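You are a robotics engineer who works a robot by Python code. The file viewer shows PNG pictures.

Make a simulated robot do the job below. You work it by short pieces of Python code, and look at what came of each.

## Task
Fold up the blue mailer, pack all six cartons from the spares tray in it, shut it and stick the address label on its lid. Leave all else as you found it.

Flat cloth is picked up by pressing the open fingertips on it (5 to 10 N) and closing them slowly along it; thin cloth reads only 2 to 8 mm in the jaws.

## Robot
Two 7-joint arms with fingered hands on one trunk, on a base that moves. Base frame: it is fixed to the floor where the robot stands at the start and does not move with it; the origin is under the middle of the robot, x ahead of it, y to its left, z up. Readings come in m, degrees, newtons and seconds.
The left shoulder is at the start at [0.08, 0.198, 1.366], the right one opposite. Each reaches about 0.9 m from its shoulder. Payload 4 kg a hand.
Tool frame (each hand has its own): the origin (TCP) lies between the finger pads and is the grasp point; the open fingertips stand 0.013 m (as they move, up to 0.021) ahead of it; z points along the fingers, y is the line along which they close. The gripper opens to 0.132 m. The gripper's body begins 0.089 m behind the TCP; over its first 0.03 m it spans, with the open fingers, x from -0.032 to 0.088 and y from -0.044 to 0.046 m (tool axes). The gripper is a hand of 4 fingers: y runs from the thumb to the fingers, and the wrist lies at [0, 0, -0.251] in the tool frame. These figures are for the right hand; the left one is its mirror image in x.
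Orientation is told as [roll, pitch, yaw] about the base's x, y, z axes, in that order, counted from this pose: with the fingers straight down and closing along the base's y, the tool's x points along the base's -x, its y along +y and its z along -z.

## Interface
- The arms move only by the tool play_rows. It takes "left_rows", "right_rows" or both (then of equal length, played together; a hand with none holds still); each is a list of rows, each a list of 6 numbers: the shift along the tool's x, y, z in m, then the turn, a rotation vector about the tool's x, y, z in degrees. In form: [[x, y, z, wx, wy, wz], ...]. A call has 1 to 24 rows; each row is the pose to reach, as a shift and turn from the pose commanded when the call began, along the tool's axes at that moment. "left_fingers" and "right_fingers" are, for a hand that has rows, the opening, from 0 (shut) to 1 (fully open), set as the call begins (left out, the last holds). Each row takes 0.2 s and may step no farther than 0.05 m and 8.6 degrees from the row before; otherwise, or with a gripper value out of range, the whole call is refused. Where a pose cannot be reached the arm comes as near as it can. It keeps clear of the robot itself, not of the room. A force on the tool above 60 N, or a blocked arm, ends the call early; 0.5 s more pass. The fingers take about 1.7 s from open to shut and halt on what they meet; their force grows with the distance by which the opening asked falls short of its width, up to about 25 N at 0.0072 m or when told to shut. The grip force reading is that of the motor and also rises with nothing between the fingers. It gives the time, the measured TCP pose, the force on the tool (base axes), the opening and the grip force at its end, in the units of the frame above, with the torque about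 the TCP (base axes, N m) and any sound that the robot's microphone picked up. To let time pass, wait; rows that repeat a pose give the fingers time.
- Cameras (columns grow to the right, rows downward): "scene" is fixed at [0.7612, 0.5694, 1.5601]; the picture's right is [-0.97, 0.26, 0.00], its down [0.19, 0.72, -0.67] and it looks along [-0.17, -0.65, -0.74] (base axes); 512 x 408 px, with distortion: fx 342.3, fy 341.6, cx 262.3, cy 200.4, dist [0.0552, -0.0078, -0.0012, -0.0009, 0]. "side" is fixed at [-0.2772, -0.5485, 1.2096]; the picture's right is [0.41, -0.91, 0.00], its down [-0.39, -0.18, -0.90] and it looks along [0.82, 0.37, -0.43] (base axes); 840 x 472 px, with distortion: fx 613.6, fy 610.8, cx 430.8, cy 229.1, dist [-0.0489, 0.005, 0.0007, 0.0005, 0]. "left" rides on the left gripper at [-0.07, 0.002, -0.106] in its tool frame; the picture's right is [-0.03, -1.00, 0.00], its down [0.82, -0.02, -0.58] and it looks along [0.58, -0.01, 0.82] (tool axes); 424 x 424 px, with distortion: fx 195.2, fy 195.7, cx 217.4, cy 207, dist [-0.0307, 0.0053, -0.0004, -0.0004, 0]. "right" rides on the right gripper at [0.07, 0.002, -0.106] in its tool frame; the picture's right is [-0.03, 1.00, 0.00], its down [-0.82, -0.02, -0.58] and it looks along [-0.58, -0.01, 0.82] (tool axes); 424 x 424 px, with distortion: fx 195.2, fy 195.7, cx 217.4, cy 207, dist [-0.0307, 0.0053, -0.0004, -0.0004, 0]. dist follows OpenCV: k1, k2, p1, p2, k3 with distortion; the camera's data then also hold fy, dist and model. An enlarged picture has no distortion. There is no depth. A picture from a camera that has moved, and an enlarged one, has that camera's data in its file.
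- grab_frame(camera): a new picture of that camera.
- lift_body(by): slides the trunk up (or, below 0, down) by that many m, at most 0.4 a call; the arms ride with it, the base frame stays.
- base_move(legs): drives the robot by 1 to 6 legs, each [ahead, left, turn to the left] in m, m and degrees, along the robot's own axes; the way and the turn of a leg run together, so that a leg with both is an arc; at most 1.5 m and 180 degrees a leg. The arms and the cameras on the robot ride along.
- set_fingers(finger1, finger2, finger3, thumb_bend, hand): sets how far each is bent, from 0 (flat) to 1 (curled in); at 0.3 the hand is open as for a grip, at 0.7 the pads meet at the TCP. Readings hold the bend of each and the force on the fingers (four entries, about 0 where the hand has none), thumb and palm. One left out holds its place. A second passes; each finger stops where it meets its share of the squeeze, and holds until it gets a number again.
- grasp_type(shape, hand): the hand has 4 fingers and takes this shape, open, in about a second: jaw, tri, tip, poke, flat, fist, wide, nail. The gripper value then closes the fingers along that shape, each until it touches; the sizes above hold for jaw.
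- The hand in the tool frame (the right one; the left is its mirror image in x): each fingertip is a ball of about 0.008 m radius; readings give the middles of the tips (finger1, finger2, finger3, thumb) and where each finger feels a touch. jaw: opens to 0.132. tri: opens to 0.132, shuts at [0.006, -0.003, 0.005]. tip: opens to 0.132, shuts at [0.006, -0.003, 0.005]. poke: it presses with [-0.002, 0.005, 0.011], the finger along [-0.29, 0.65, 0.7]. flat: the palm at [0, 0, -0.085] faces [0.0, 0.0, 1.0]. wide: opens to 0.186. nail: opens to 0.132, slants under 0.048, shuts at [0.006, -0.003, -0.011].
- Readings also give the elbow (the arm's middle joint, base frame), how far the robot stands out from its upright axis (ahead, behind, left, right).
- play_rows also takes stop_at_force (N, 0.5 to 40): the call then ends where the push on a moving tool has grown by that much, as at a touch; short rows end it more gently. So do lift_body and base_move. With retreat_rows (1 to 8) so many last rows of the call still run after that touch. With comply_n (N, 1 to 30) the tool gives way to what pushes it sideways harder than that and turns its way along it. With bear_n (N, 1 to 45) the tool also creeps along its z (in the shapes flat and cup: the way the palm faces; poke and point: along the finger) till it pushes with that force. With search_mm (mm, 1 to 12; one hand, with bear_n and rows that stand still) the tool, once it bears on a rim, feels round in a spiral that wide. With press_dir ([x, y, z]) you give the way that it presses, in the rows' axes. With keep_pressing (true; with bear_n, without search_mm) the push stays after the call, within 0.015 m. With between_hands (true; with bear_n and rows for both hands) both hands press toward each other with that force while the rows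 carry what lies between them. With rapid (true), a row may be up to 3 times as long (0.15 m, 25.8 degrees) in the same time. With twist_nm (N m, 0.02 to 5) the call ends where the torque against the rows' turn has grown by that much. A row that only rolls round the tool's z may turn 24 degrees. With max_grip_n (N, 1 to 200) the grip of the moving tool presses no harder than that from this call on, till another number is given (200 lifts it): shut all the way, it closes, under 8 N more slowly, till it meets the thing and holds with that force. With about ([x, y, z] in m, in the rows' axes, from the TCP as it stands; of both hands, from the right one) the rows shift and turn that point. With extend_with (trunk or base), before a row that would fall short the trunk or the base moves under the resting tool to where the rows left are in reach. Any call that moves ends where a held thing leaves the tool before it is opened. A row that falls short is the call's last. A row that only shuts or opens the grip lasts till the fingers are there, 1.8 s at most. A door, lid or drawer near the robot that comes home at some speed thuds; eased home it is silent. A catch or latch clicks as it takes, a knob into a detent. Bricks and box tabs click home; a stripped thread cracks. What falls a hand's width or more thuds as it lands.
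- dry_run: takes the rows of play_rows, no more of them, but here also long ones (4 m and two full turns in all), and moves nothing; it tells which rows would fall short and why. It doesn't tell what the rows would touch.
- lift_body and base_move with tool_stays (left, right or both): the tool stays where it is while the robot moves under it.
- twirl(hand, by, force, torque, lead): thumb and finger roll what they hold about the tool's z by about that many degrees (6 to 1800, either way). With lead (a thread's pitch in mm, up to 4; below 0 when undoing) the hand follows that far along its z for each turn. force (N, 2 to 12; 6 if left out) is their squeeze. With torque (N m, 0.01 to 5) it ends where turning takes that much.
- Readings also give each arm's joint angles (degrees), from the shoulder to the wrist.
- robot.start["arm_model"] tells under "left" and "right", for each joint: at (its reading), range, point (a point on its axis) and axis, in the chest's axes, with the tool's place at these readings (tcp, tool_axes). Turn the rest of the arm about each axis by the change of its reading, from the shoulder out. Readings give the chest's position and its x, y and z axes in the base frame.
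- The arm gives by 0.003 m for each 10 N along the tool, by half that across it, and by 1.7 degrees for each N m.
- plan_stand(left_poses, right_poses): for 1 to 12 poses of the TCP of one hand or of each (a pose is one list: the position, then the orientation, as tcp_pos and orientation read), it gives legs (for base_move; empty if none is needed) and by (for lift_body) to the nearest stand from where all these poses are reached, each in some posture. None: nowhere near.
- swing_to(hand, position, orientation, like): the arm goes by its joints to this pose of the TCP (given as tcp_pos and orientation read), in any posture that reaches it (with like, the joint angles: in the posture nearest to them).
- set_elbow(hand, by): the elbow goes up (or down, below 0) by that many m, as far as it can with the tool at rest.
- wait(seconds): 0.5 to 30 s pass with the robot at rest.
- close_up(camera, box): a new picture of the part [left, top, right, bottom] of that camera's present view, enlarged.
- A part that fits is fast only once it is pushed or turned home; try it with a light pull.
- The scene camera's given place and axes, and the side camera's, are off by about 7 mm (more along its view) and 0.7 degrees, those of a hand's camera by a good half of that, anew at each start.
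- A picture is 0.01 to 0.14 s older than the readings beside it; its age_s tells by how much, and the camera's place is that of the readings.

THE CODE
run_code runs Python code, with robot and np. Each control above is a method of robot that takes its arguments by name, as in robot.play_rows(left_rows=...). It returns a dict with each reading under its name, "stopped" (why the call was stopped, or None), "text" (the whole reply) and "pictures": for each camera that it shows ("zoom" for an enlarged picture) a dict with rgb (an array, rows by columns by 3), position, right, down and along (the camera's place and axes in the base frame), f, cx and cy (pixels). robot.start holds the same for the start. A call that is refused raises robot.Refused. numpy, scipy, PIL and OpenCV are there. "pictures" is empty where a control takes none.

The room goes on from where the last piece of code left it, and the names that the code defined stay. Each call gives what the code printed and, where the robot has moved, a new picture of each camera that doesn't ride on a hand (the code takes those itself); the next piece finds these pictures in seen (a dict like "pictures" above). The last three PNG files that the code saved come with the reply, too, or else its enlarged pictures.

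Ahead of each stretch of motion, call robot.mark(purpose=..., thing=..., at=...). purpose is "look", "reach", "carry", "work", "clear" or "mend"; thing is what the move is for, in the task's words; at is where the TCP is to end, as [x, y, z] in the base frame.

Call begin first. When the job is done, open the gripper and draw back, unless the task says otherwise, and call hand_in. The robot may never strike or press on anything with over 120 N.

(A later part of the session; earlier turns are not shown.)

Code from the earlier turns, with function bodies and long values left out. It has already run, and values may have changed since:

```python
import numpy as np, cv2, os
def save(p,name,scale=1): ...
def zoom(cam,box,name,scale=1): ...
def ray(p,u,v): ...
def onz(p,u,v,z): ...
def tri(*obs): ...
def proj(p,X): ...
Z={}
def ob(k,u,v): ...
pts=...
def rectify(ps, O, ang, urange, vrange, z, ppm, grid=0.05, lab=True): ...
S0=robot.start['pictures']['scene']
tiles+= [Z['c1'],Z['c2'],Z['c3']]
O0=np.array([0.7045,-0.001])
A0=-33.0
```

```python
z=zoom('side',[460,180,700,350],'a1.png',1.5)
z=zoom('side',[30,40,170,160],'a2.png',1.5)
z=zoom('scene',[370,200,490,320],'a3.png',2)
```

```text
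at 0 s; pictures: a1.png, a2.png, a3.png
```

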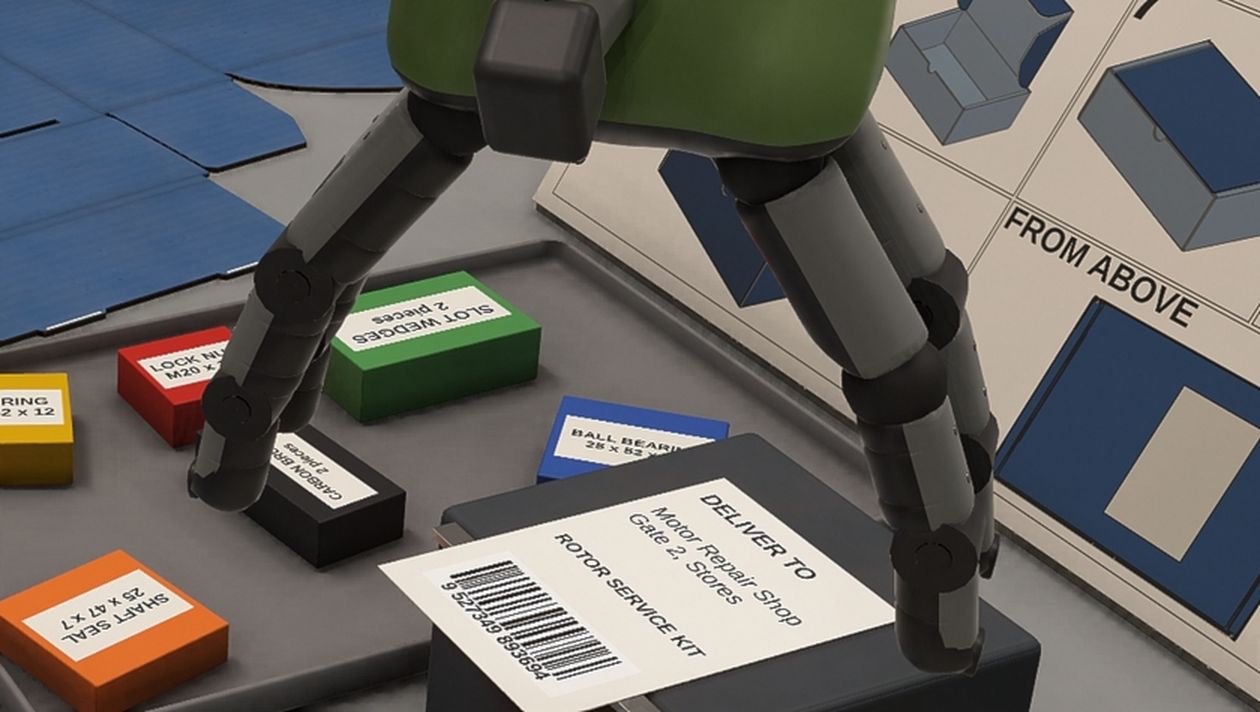

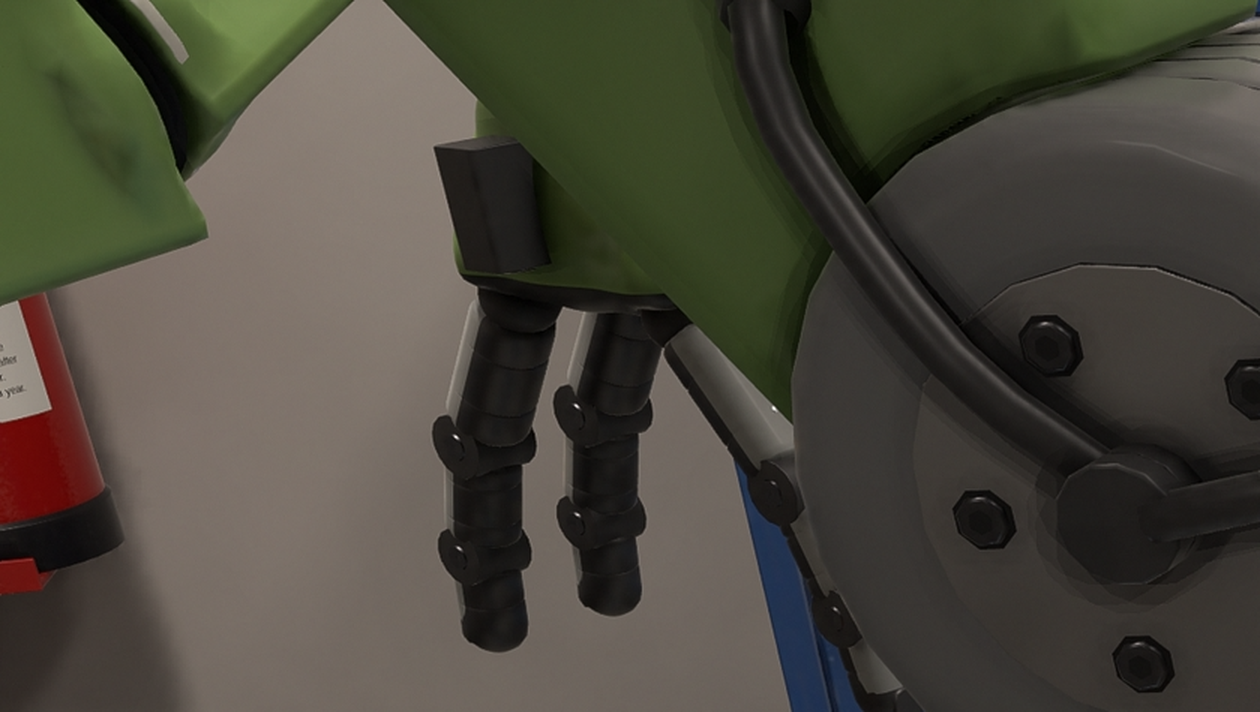

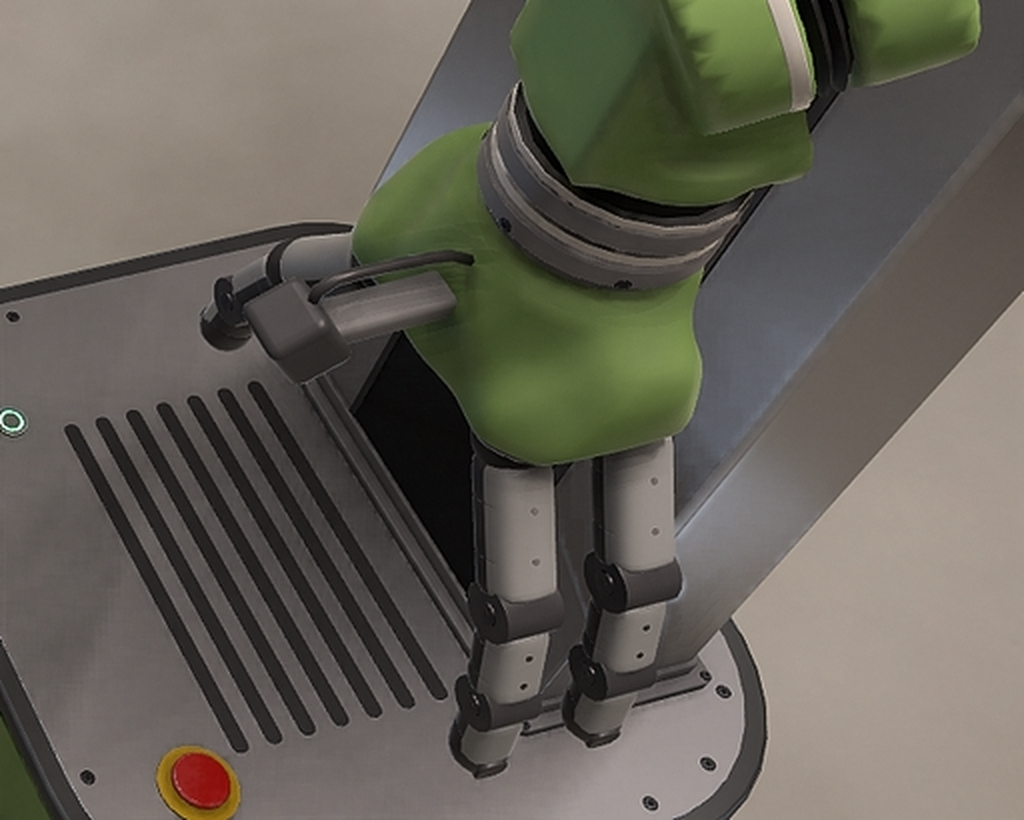

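```python
r=robot.grab_frame(camera='left'); save(r['pictures']['left'],'a1.png',2)
z=zoom('side',[500,260,700,420],'a2.png',1.5)
z=zoom('side',[240,150,560,472],'a3.png',1.5)
```

```text
at 0 s; pictures: a1.png, a2.png, a3.png
```

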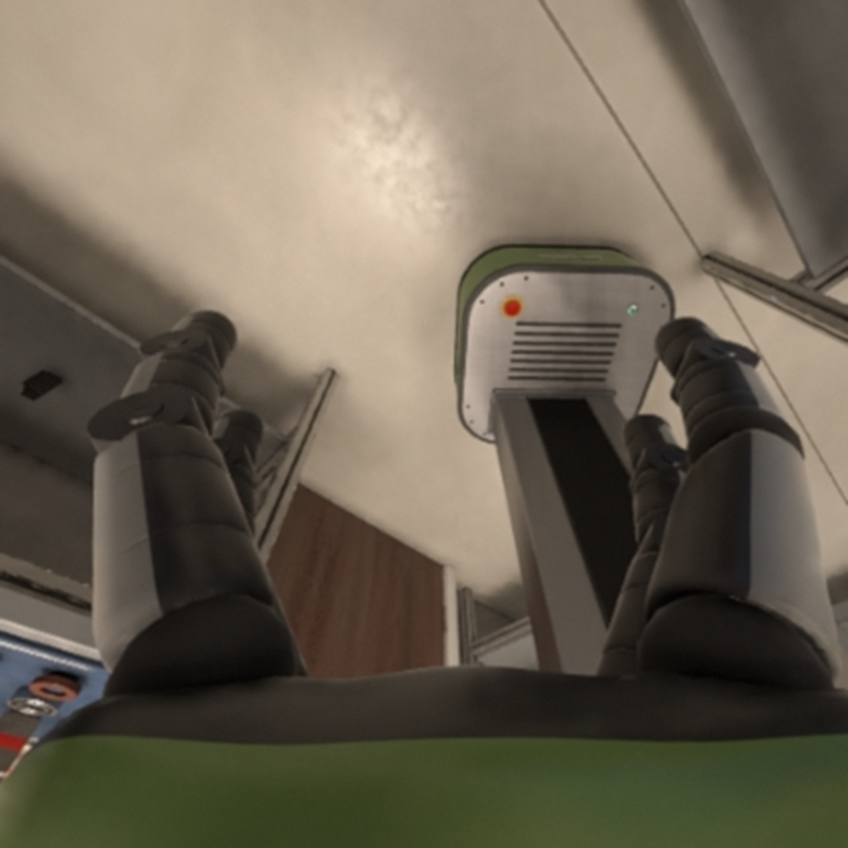

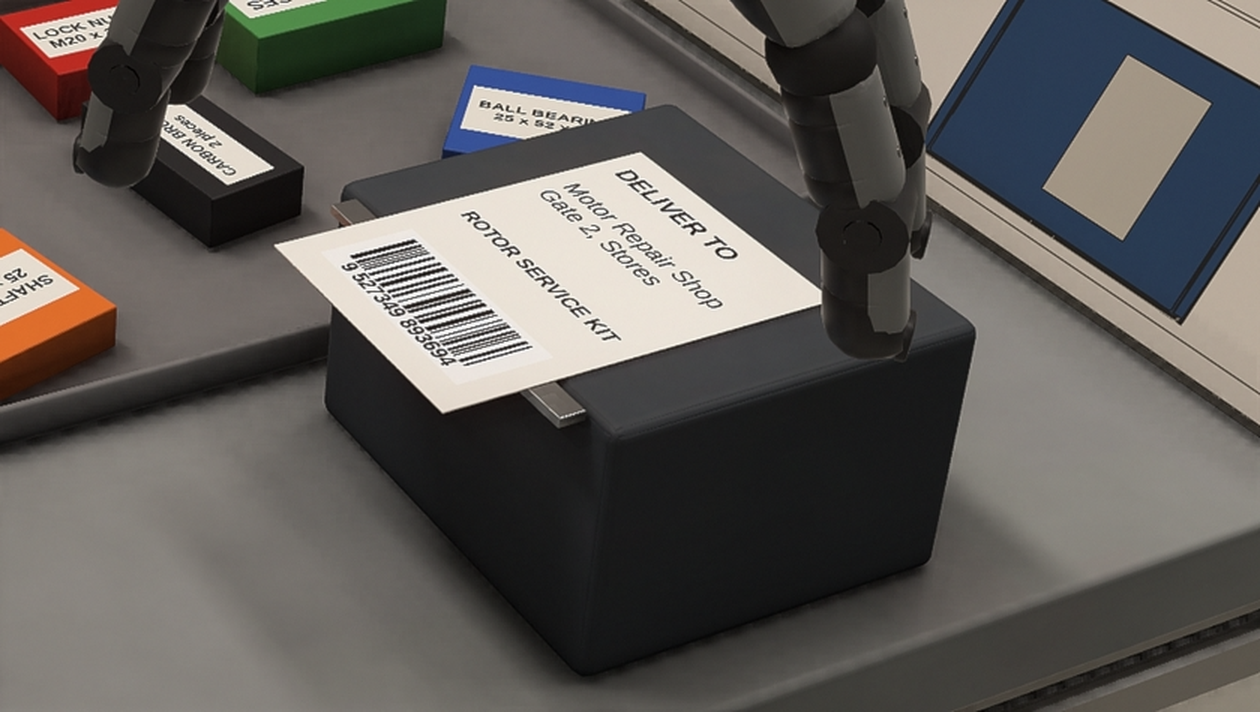

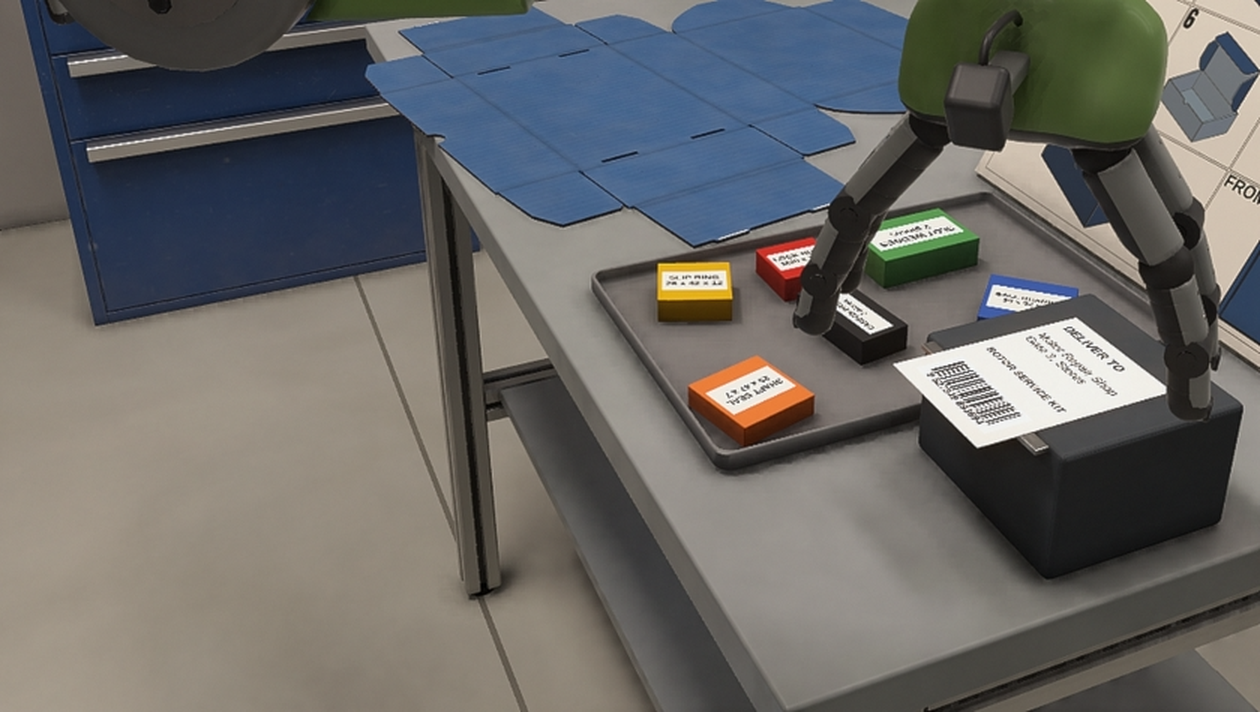

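```python
Z['s4']=zoom('side',[465,250,535,315],'a1.png',1.5)
Z['s5']=zoom('side',[610,280,700,350],'a2.png',1.5)
Z['c4']=zoom('scene',[315,225,475,365],'a3.png',2)
for k in ['s4','s5','c4']: print({a:b for a,b in Z[k].items() if a!='rgb'})
```

```text
{'position': array([-0.2772, -0.5485,  1.2096]), 'right': array([ 0.4112, -0.9115,  0.    ]), 'down': array([-0.3907, -0.1762, -0.9035]), 'along': array([ 0.8236,  0.3715, -0.4286]), 'f': 4450.7, 'cx': -82.7, 'cy': -152.5, 'age_s': 0.04}
{'position': array([-0.2772, -0.5485,  1.2096]), 'right': array([ 0.4112, -0.9115,  0.    ]), 'down': array([-0.3907, -0.1762, -0.9035]), 'along': array([ 0.8236,  0.3715, -0.4286]), 'f': 4080.3, 'cx': -1082.6, 'cy': -341.2, 'age_s': 0.04}
{'position': array([0.7612, 0.5694, 1.5601]), 'right': array([-0.9661,  0.258 ,  0.    ]), 'down': array([ 0.1915,  0.717 , -0.6702]), 'along': array([-0.1729, -0.6475, -0.7422]), 'f': 1010.4, 'cx': -129.5, 'cy': -72.0, 'age_s': 0.043}
at 0 s; pictures: a1.png, a2.png, a3.png
```

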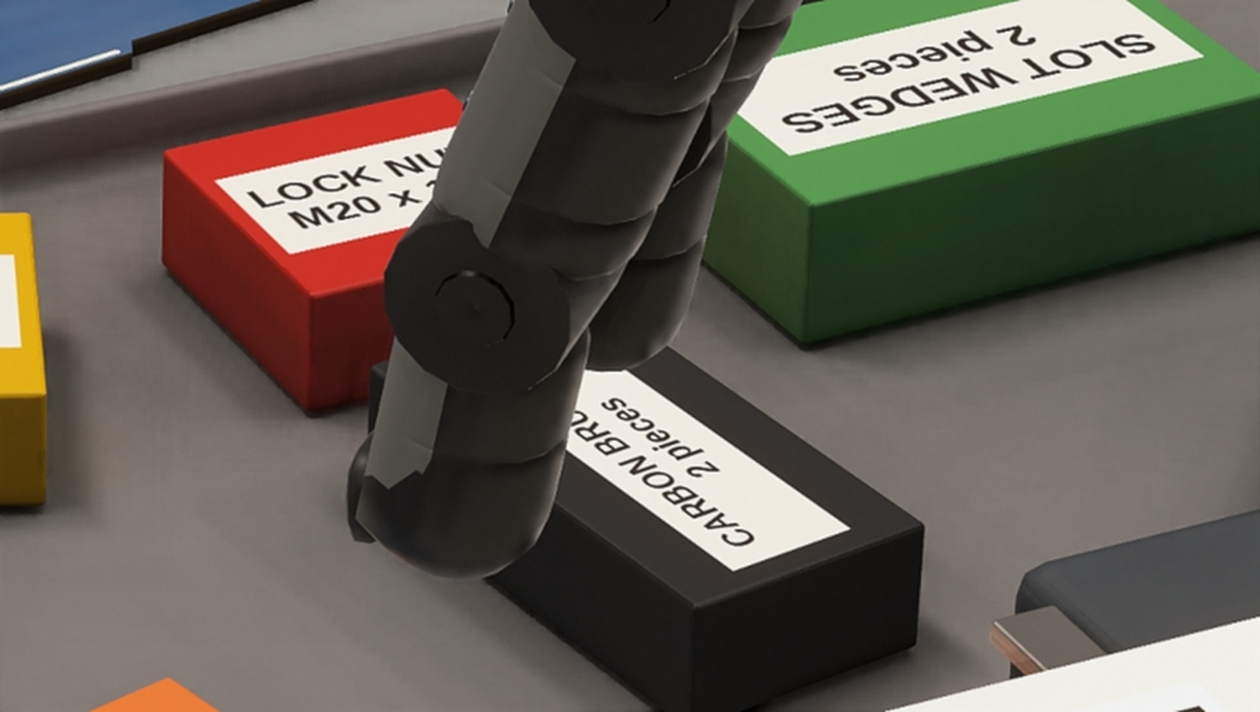

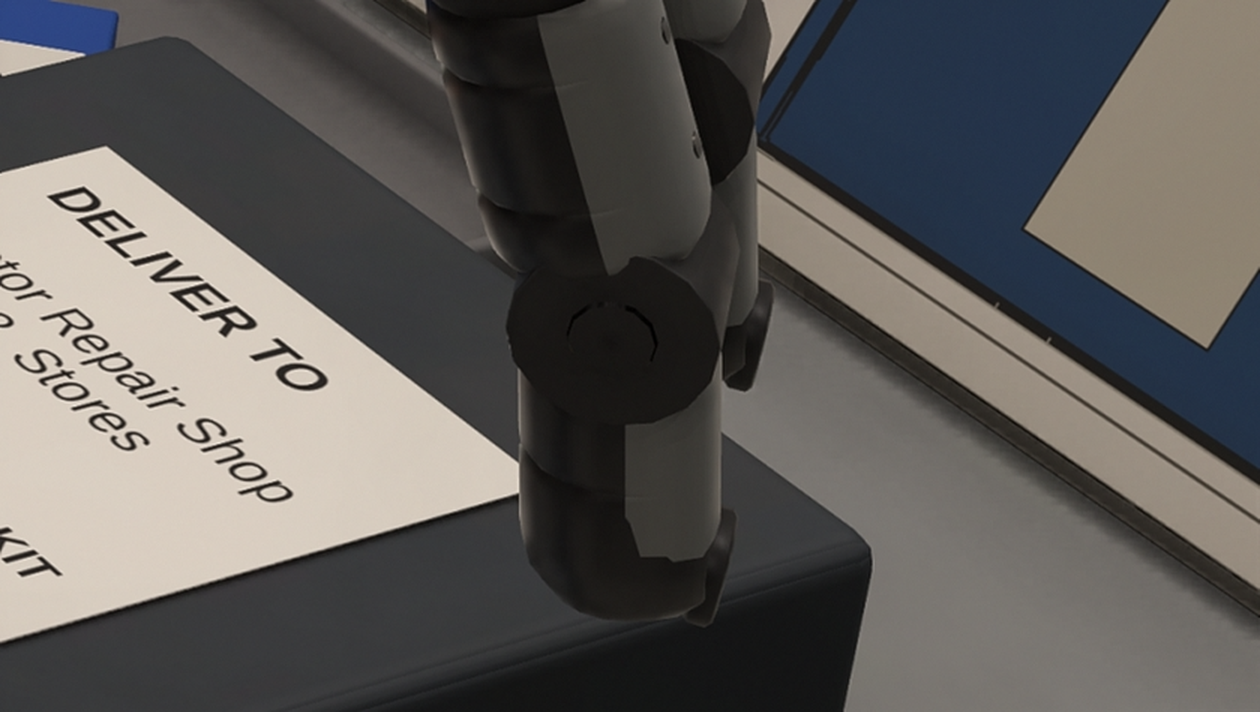

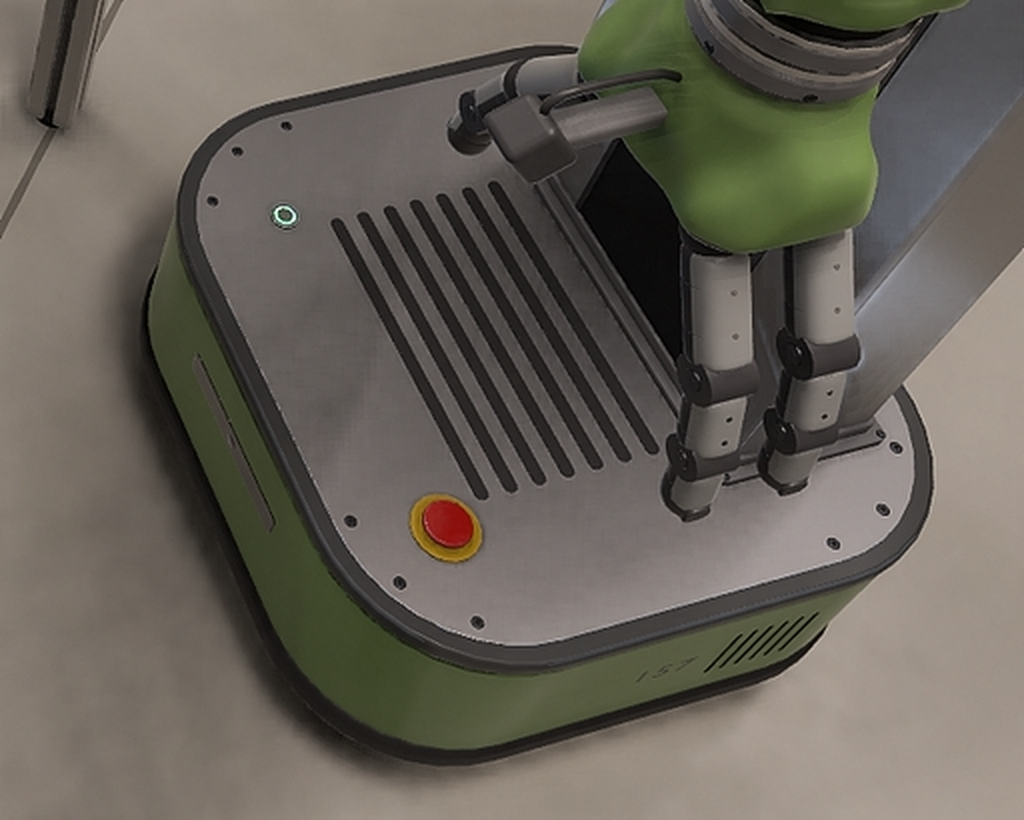

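```python
SD0=robot.start['pictures']['side']; L0=robot.start['pictures']['left']; R0=robot.start['pictures']['right']
save(rectify([S0],(0,0),0,(-0.6,2.2),(-1.4,1.0),0.0,400,0.2),'a1.png')
save(rectify([SD0],(0,0),0,(-0.6,2.6),(-1.0,1.8),0.0,350,0.2),'a2.png')
save(S0,'a3.png',2.5)
```

```text
at 0 s; pictures: a1.png, a2.png, a3.png
```

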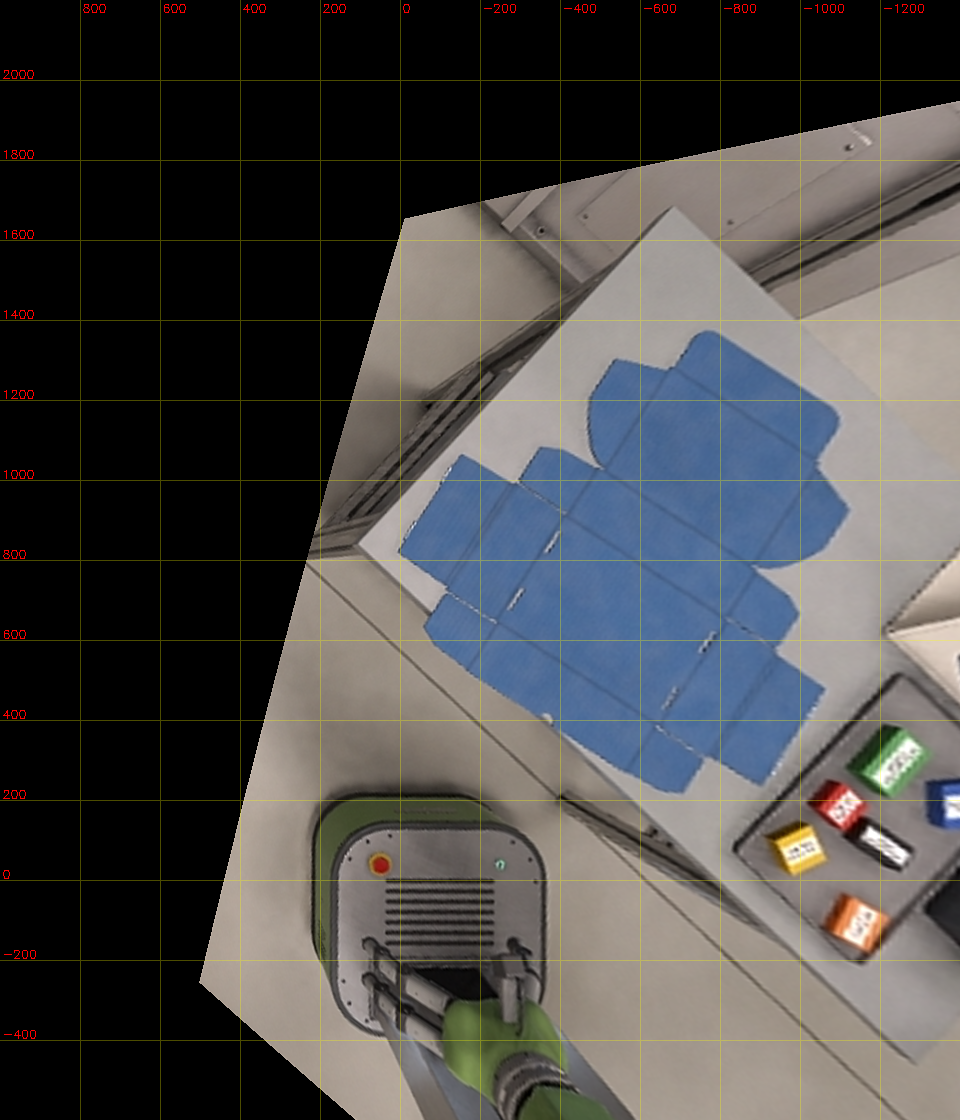

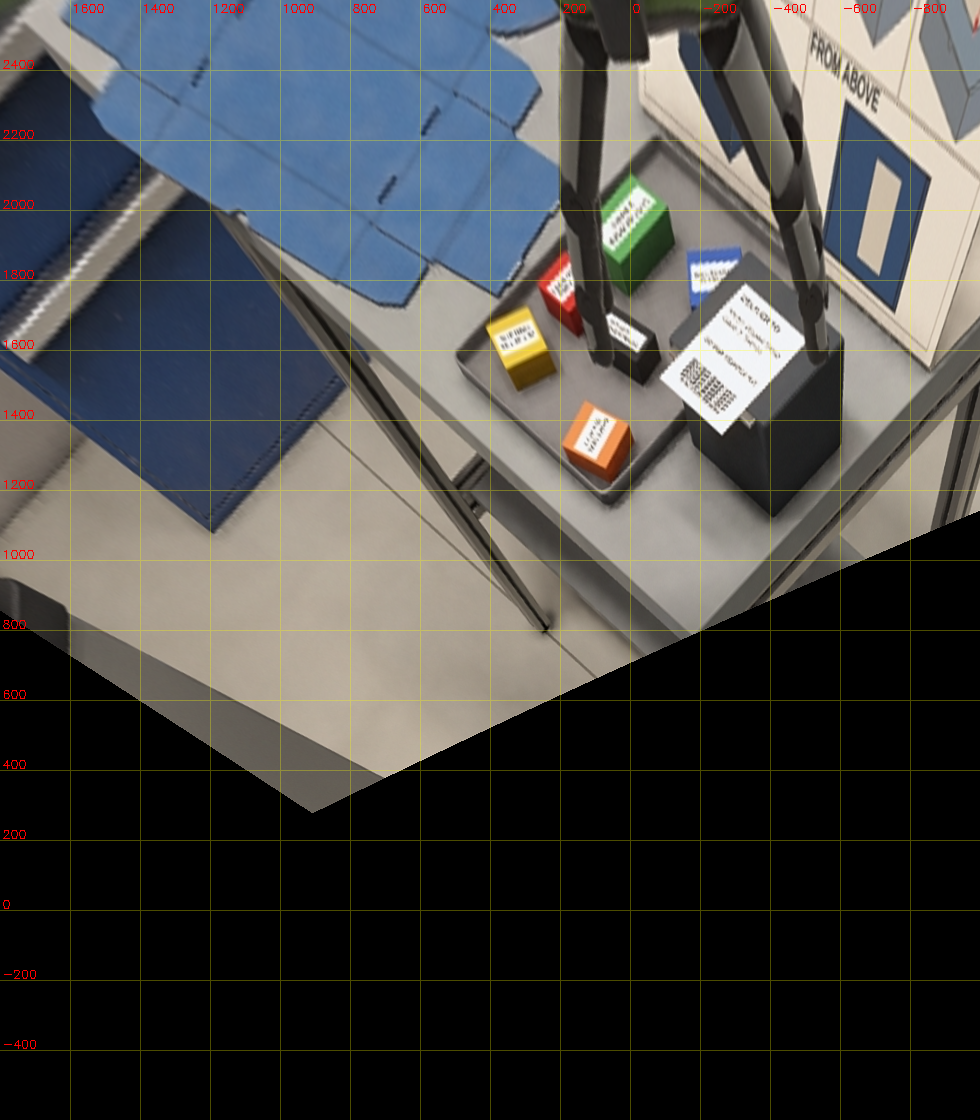

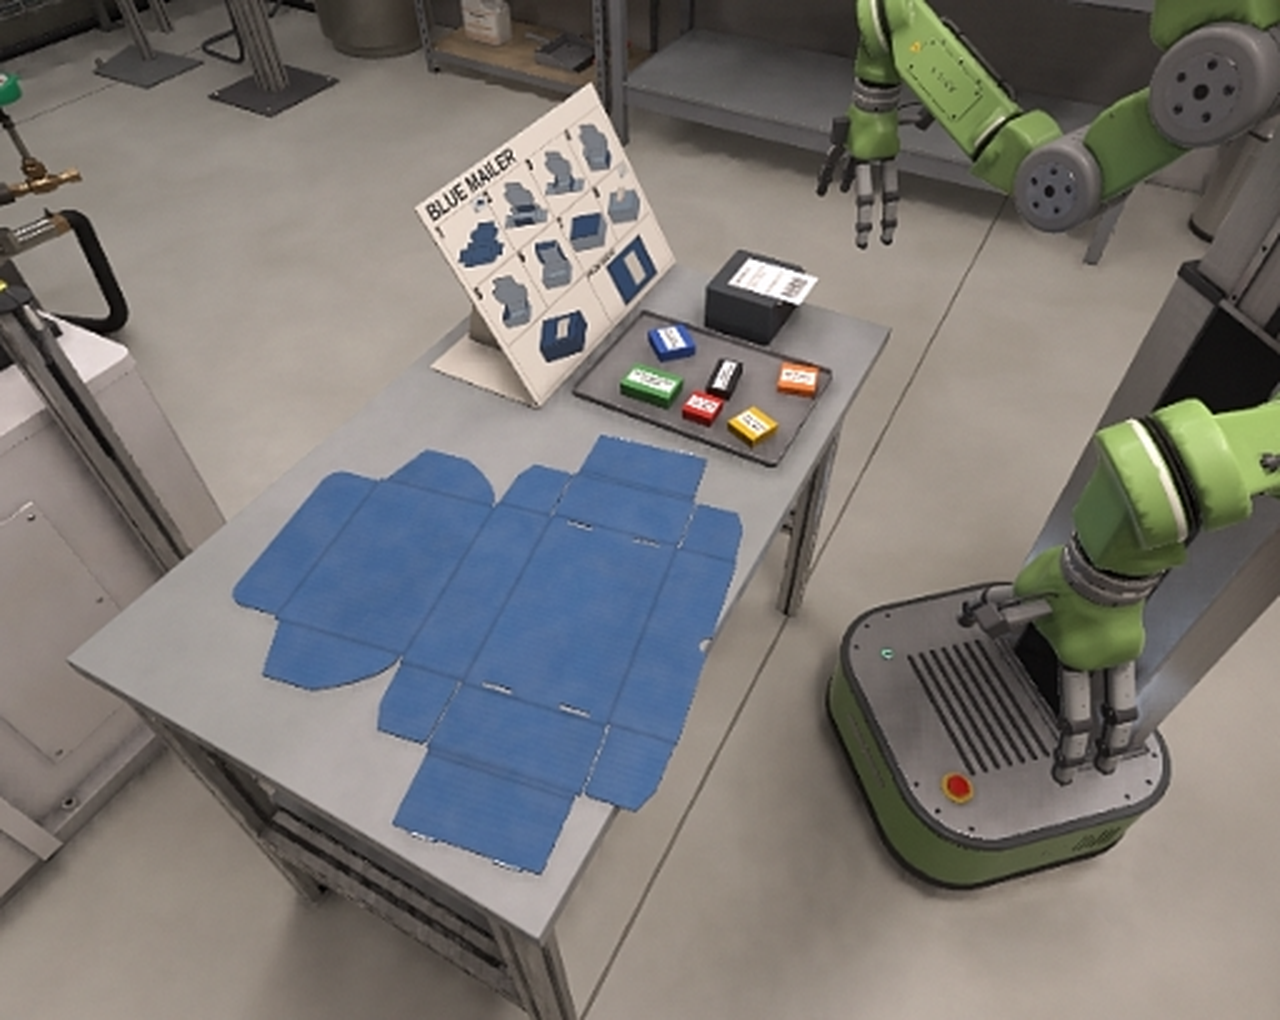

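```python
from scipy.spatial.transform import Rotation as Rot, Slerp
from scipy.optimize import least_squares
RD=np.diag([-1.,1,-1])
def R_of(o): return Rot.from_euler('xyz',o,degrees=True).as_matrix()@RD
def o_of(R): return Rot.from_matrix(R@RD).as_euler('xyz',degrees=True)
def pose(r,h): return np.array(r[h+'_tcp_pos'],float),R_of(r[h+'_orientation'])
def tipsW(r,h):
    p,R=pose(r,h); return p+np.array(r[h+'_fingertips'])@R.T
ST=robot.start
def tipview(cam,X,half=22,P=None,rad=0.0081):
    base=P if P is not None else robot.start['pictures'][cam]
    q=proj(base,X); c=(q.min(0)+q.max(0))/2; hw=np.maximum((q.max(0)-q.min(0))/2+half,half)
    h,w=base['rgb'].shape[:2]
    box=[max(0,c[0]-hw[0]),max(0,c[1]-hw[1]),min(w,c[0]+hw[0]),min(h,c[1]+hw[1])]
    z=robot.close_up(camera=cam,box=[int(b) for b in box])['pictures']['zoom']
    return z
def drawtips(z,X,s=2,rad=0.0081):
    im=cv2.resize(z['rgb'],None,fx=s,fy=s,interpolation=cv2.INTER_CUBIC)
    im=(255*(im/255.)**0.7).astype(np.uint8)
    for i,(x,q) in enumerate(zip(X,proj(z,X))):
        rr=rad*z['f']/((x-z['position'])@z['along'])*s
        c=(q+.5)*s-.5
        cv2.circle(im,(int(c[0]*16),int(c[1]*16)),int(rr*16),(255,0,0),1,cv2.LINE_AA,4)
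        cv2.putText(im,'%d (%d,%d)'%(i,c[0],c[1]),(int(c[0]+rr),int(c[1]+rr+12)),0,0.5,(255,255,0),1)
    return im
Z['tL']=tipview('scene',tipsW(ST,'left'),12); save(drawtips(Z['tL'],tipsW(ST,'left')),'a1.png')
Z['tR']=tipview('scene',tipsW(ST,'right'),12); save(drawtips(Z['tR'],tipsW(ST,'right')),'a2.png')
save(drawtips(Z['s4'],tipsW(ST,'right'),1.5),'a3.png')
```

```text
at 0 s; pictures: a1.png, a2.png, a3.png
```

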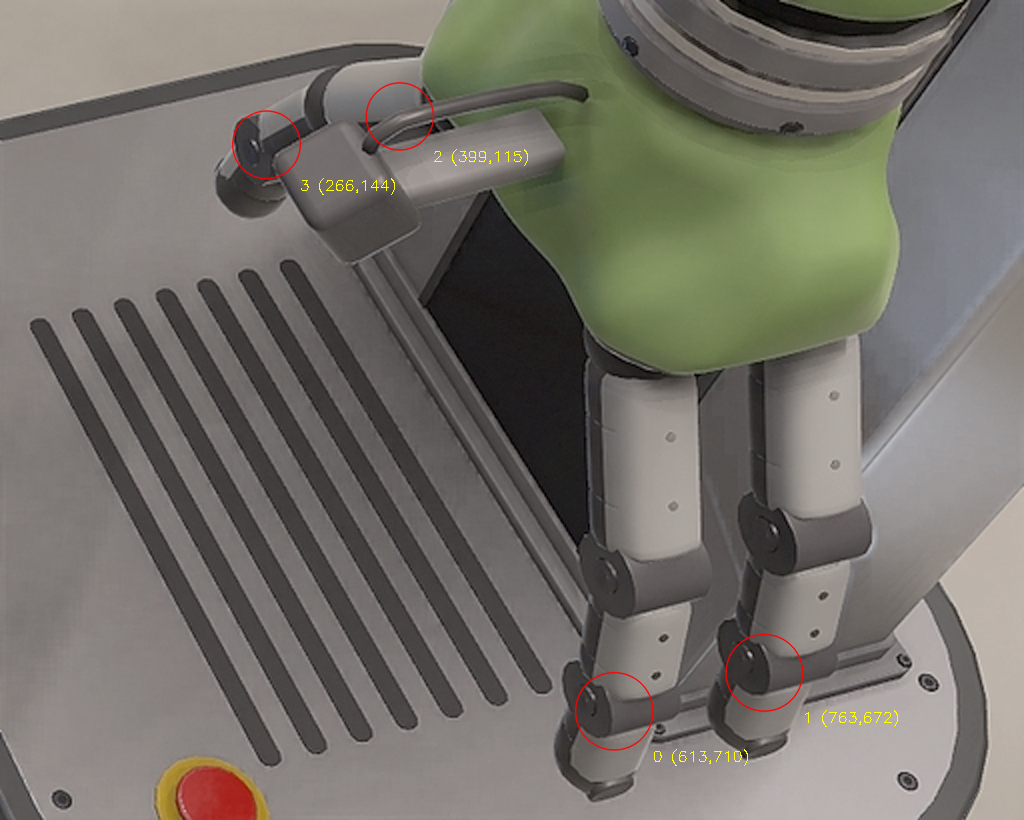

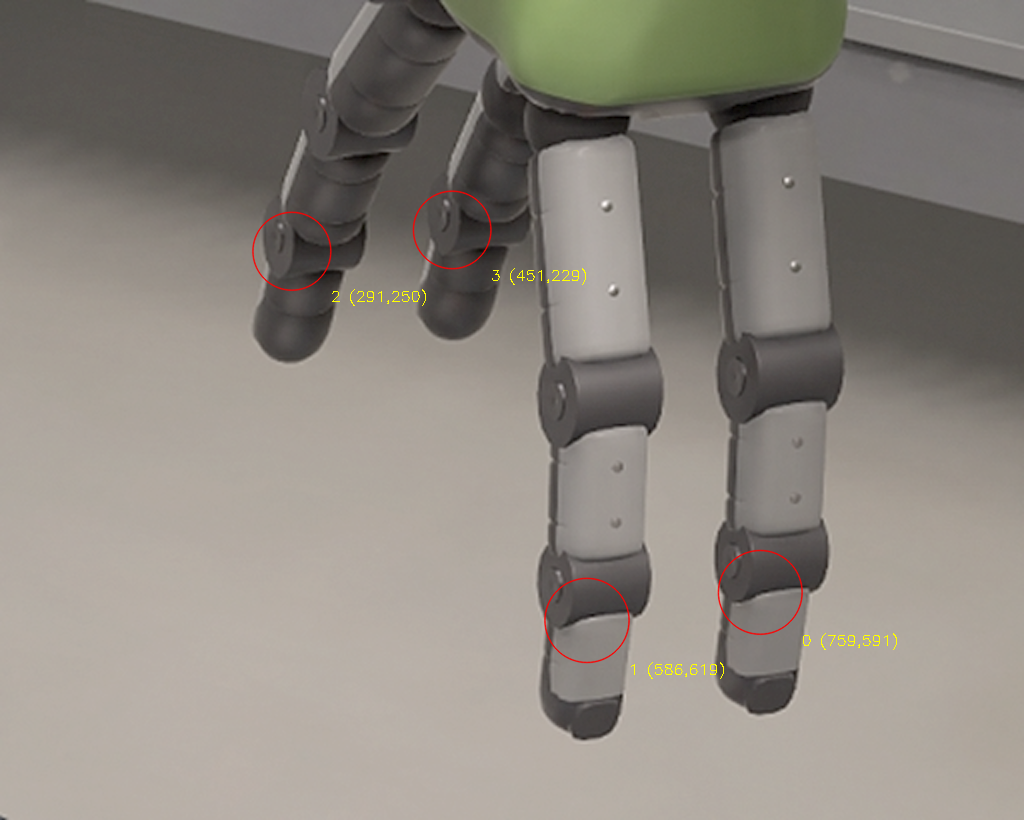

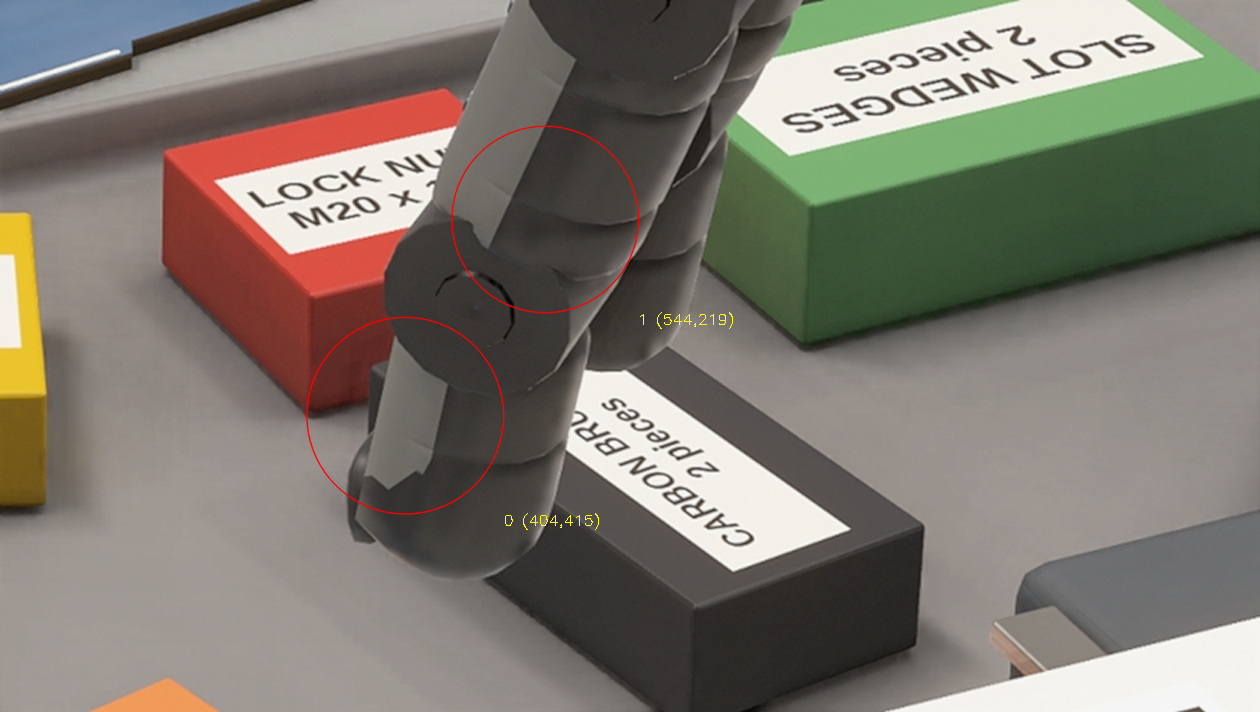

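```python
save(drawtips(Z['s5'],tipsW(ST,'right'),1.5),'a1.png')
Z['s6']=tipview('side',tipsW(ST,'left')[:2],25); save(drawtips(Z['s6'],tipsW(ST,'left'),1.5),'a2.png')
Z['r1']=robot.close_up(camera='right',box=[145,160,345,320])['pictures']['zoom']; print({a:b for a,b in Z['r1'].items() if a!='rgb'},Z['r1']['rgb'].shape); save(Z['r1'],'a3.png',2.5)
```

```text
{'position': array([ 0.1196, -0.4644,  1.0389]), 'right': array([ 0.0256,  0.9997, -0.0008]), 'down': array([ 0.816 , -0.0205,  0.5777]), 'along': array([ 0.5775, -0.0154, -0.8162]), 'f': 405.9, 'cx': 152.5, 'cy': 141.3, 'age_s': 0.033} (424, 424, 3)
at 0 s; pictures: a1.png, a2.png, a3.png
```

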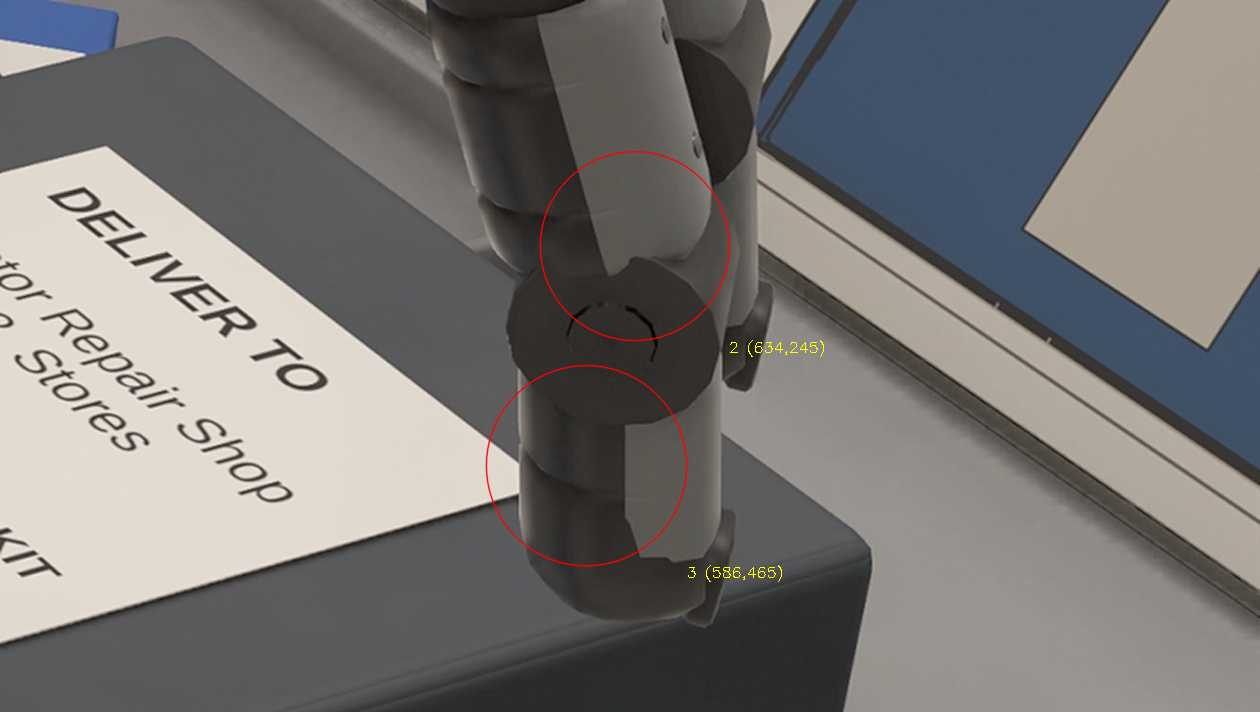

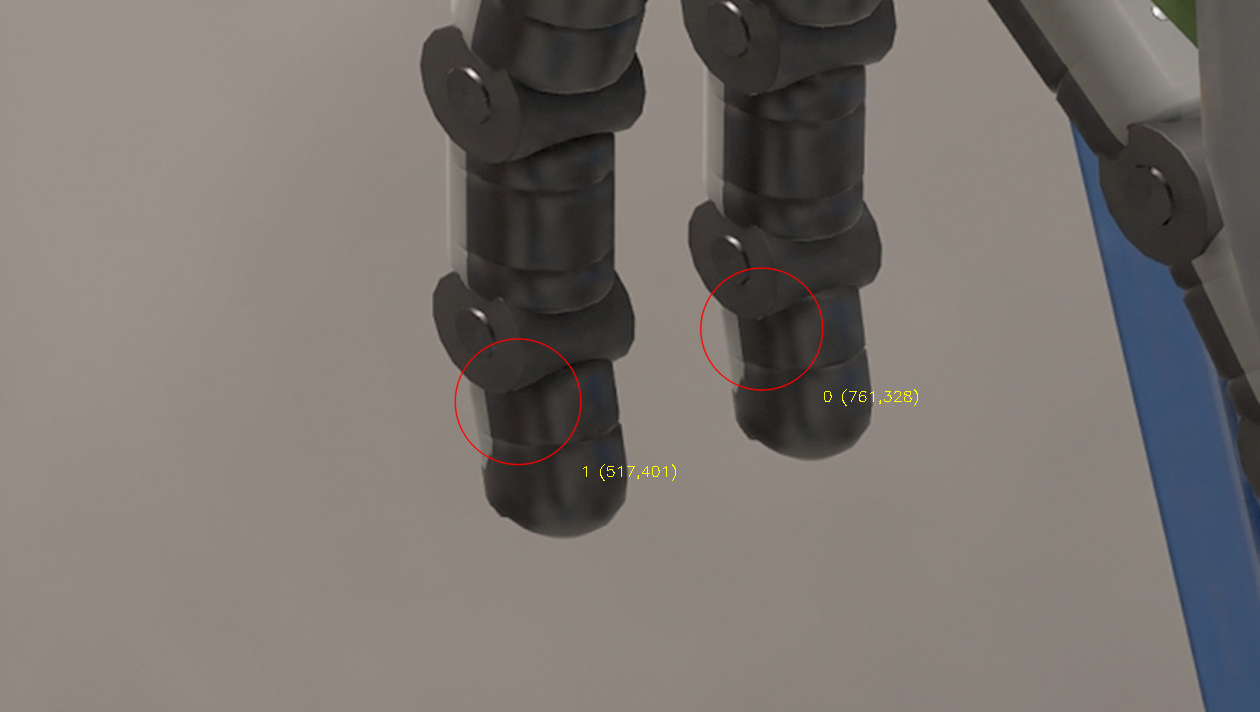

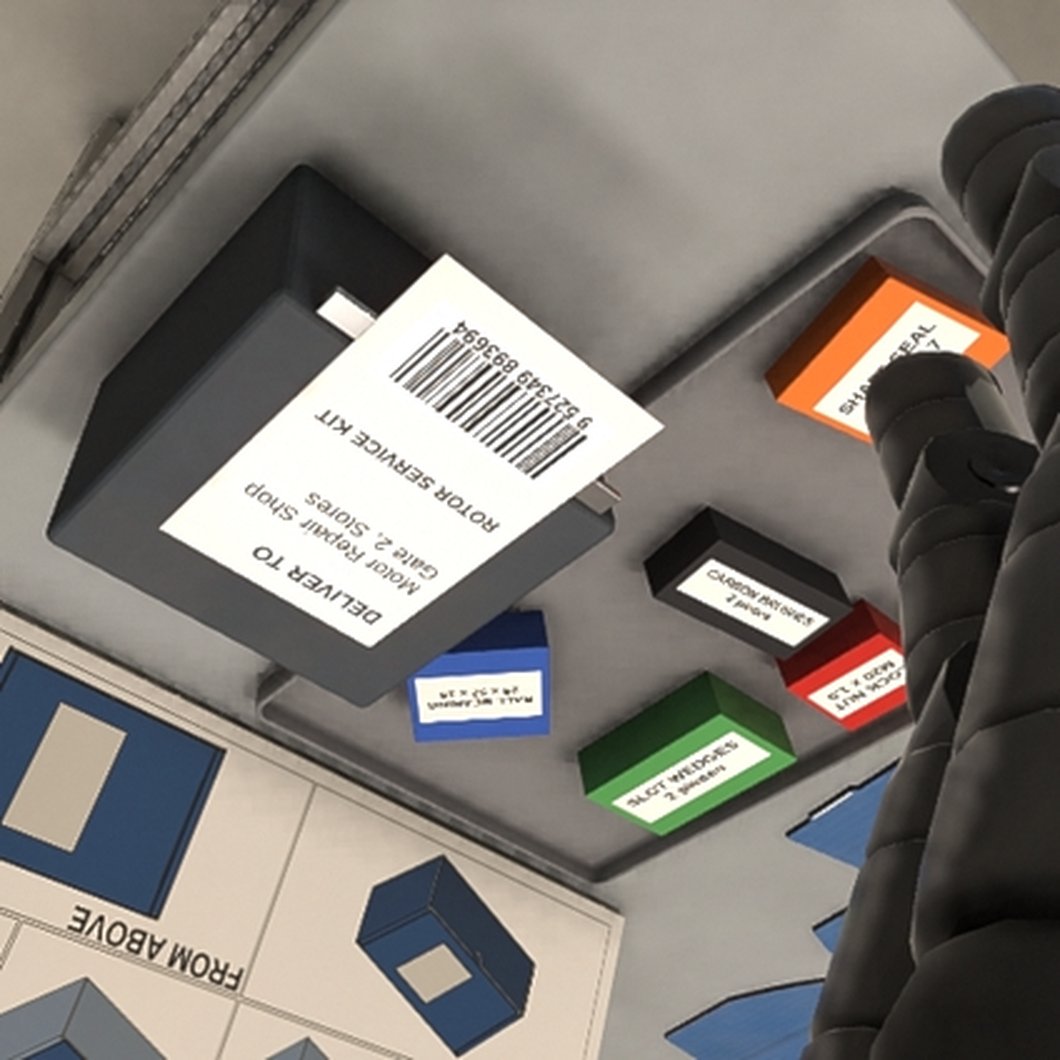

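```python
Z['c5']=zoom('scene',[225,115,335,195],'a1.png',2)
Z['c6']=zoom('scene',[275,90,365,160],'a2.png',2)
Z['s7']=zoom('side',[375,230,665,375],'a3.png',1.5)
```

```text
at 0 s; pictures: a1.png, a2.png, a3.png
```

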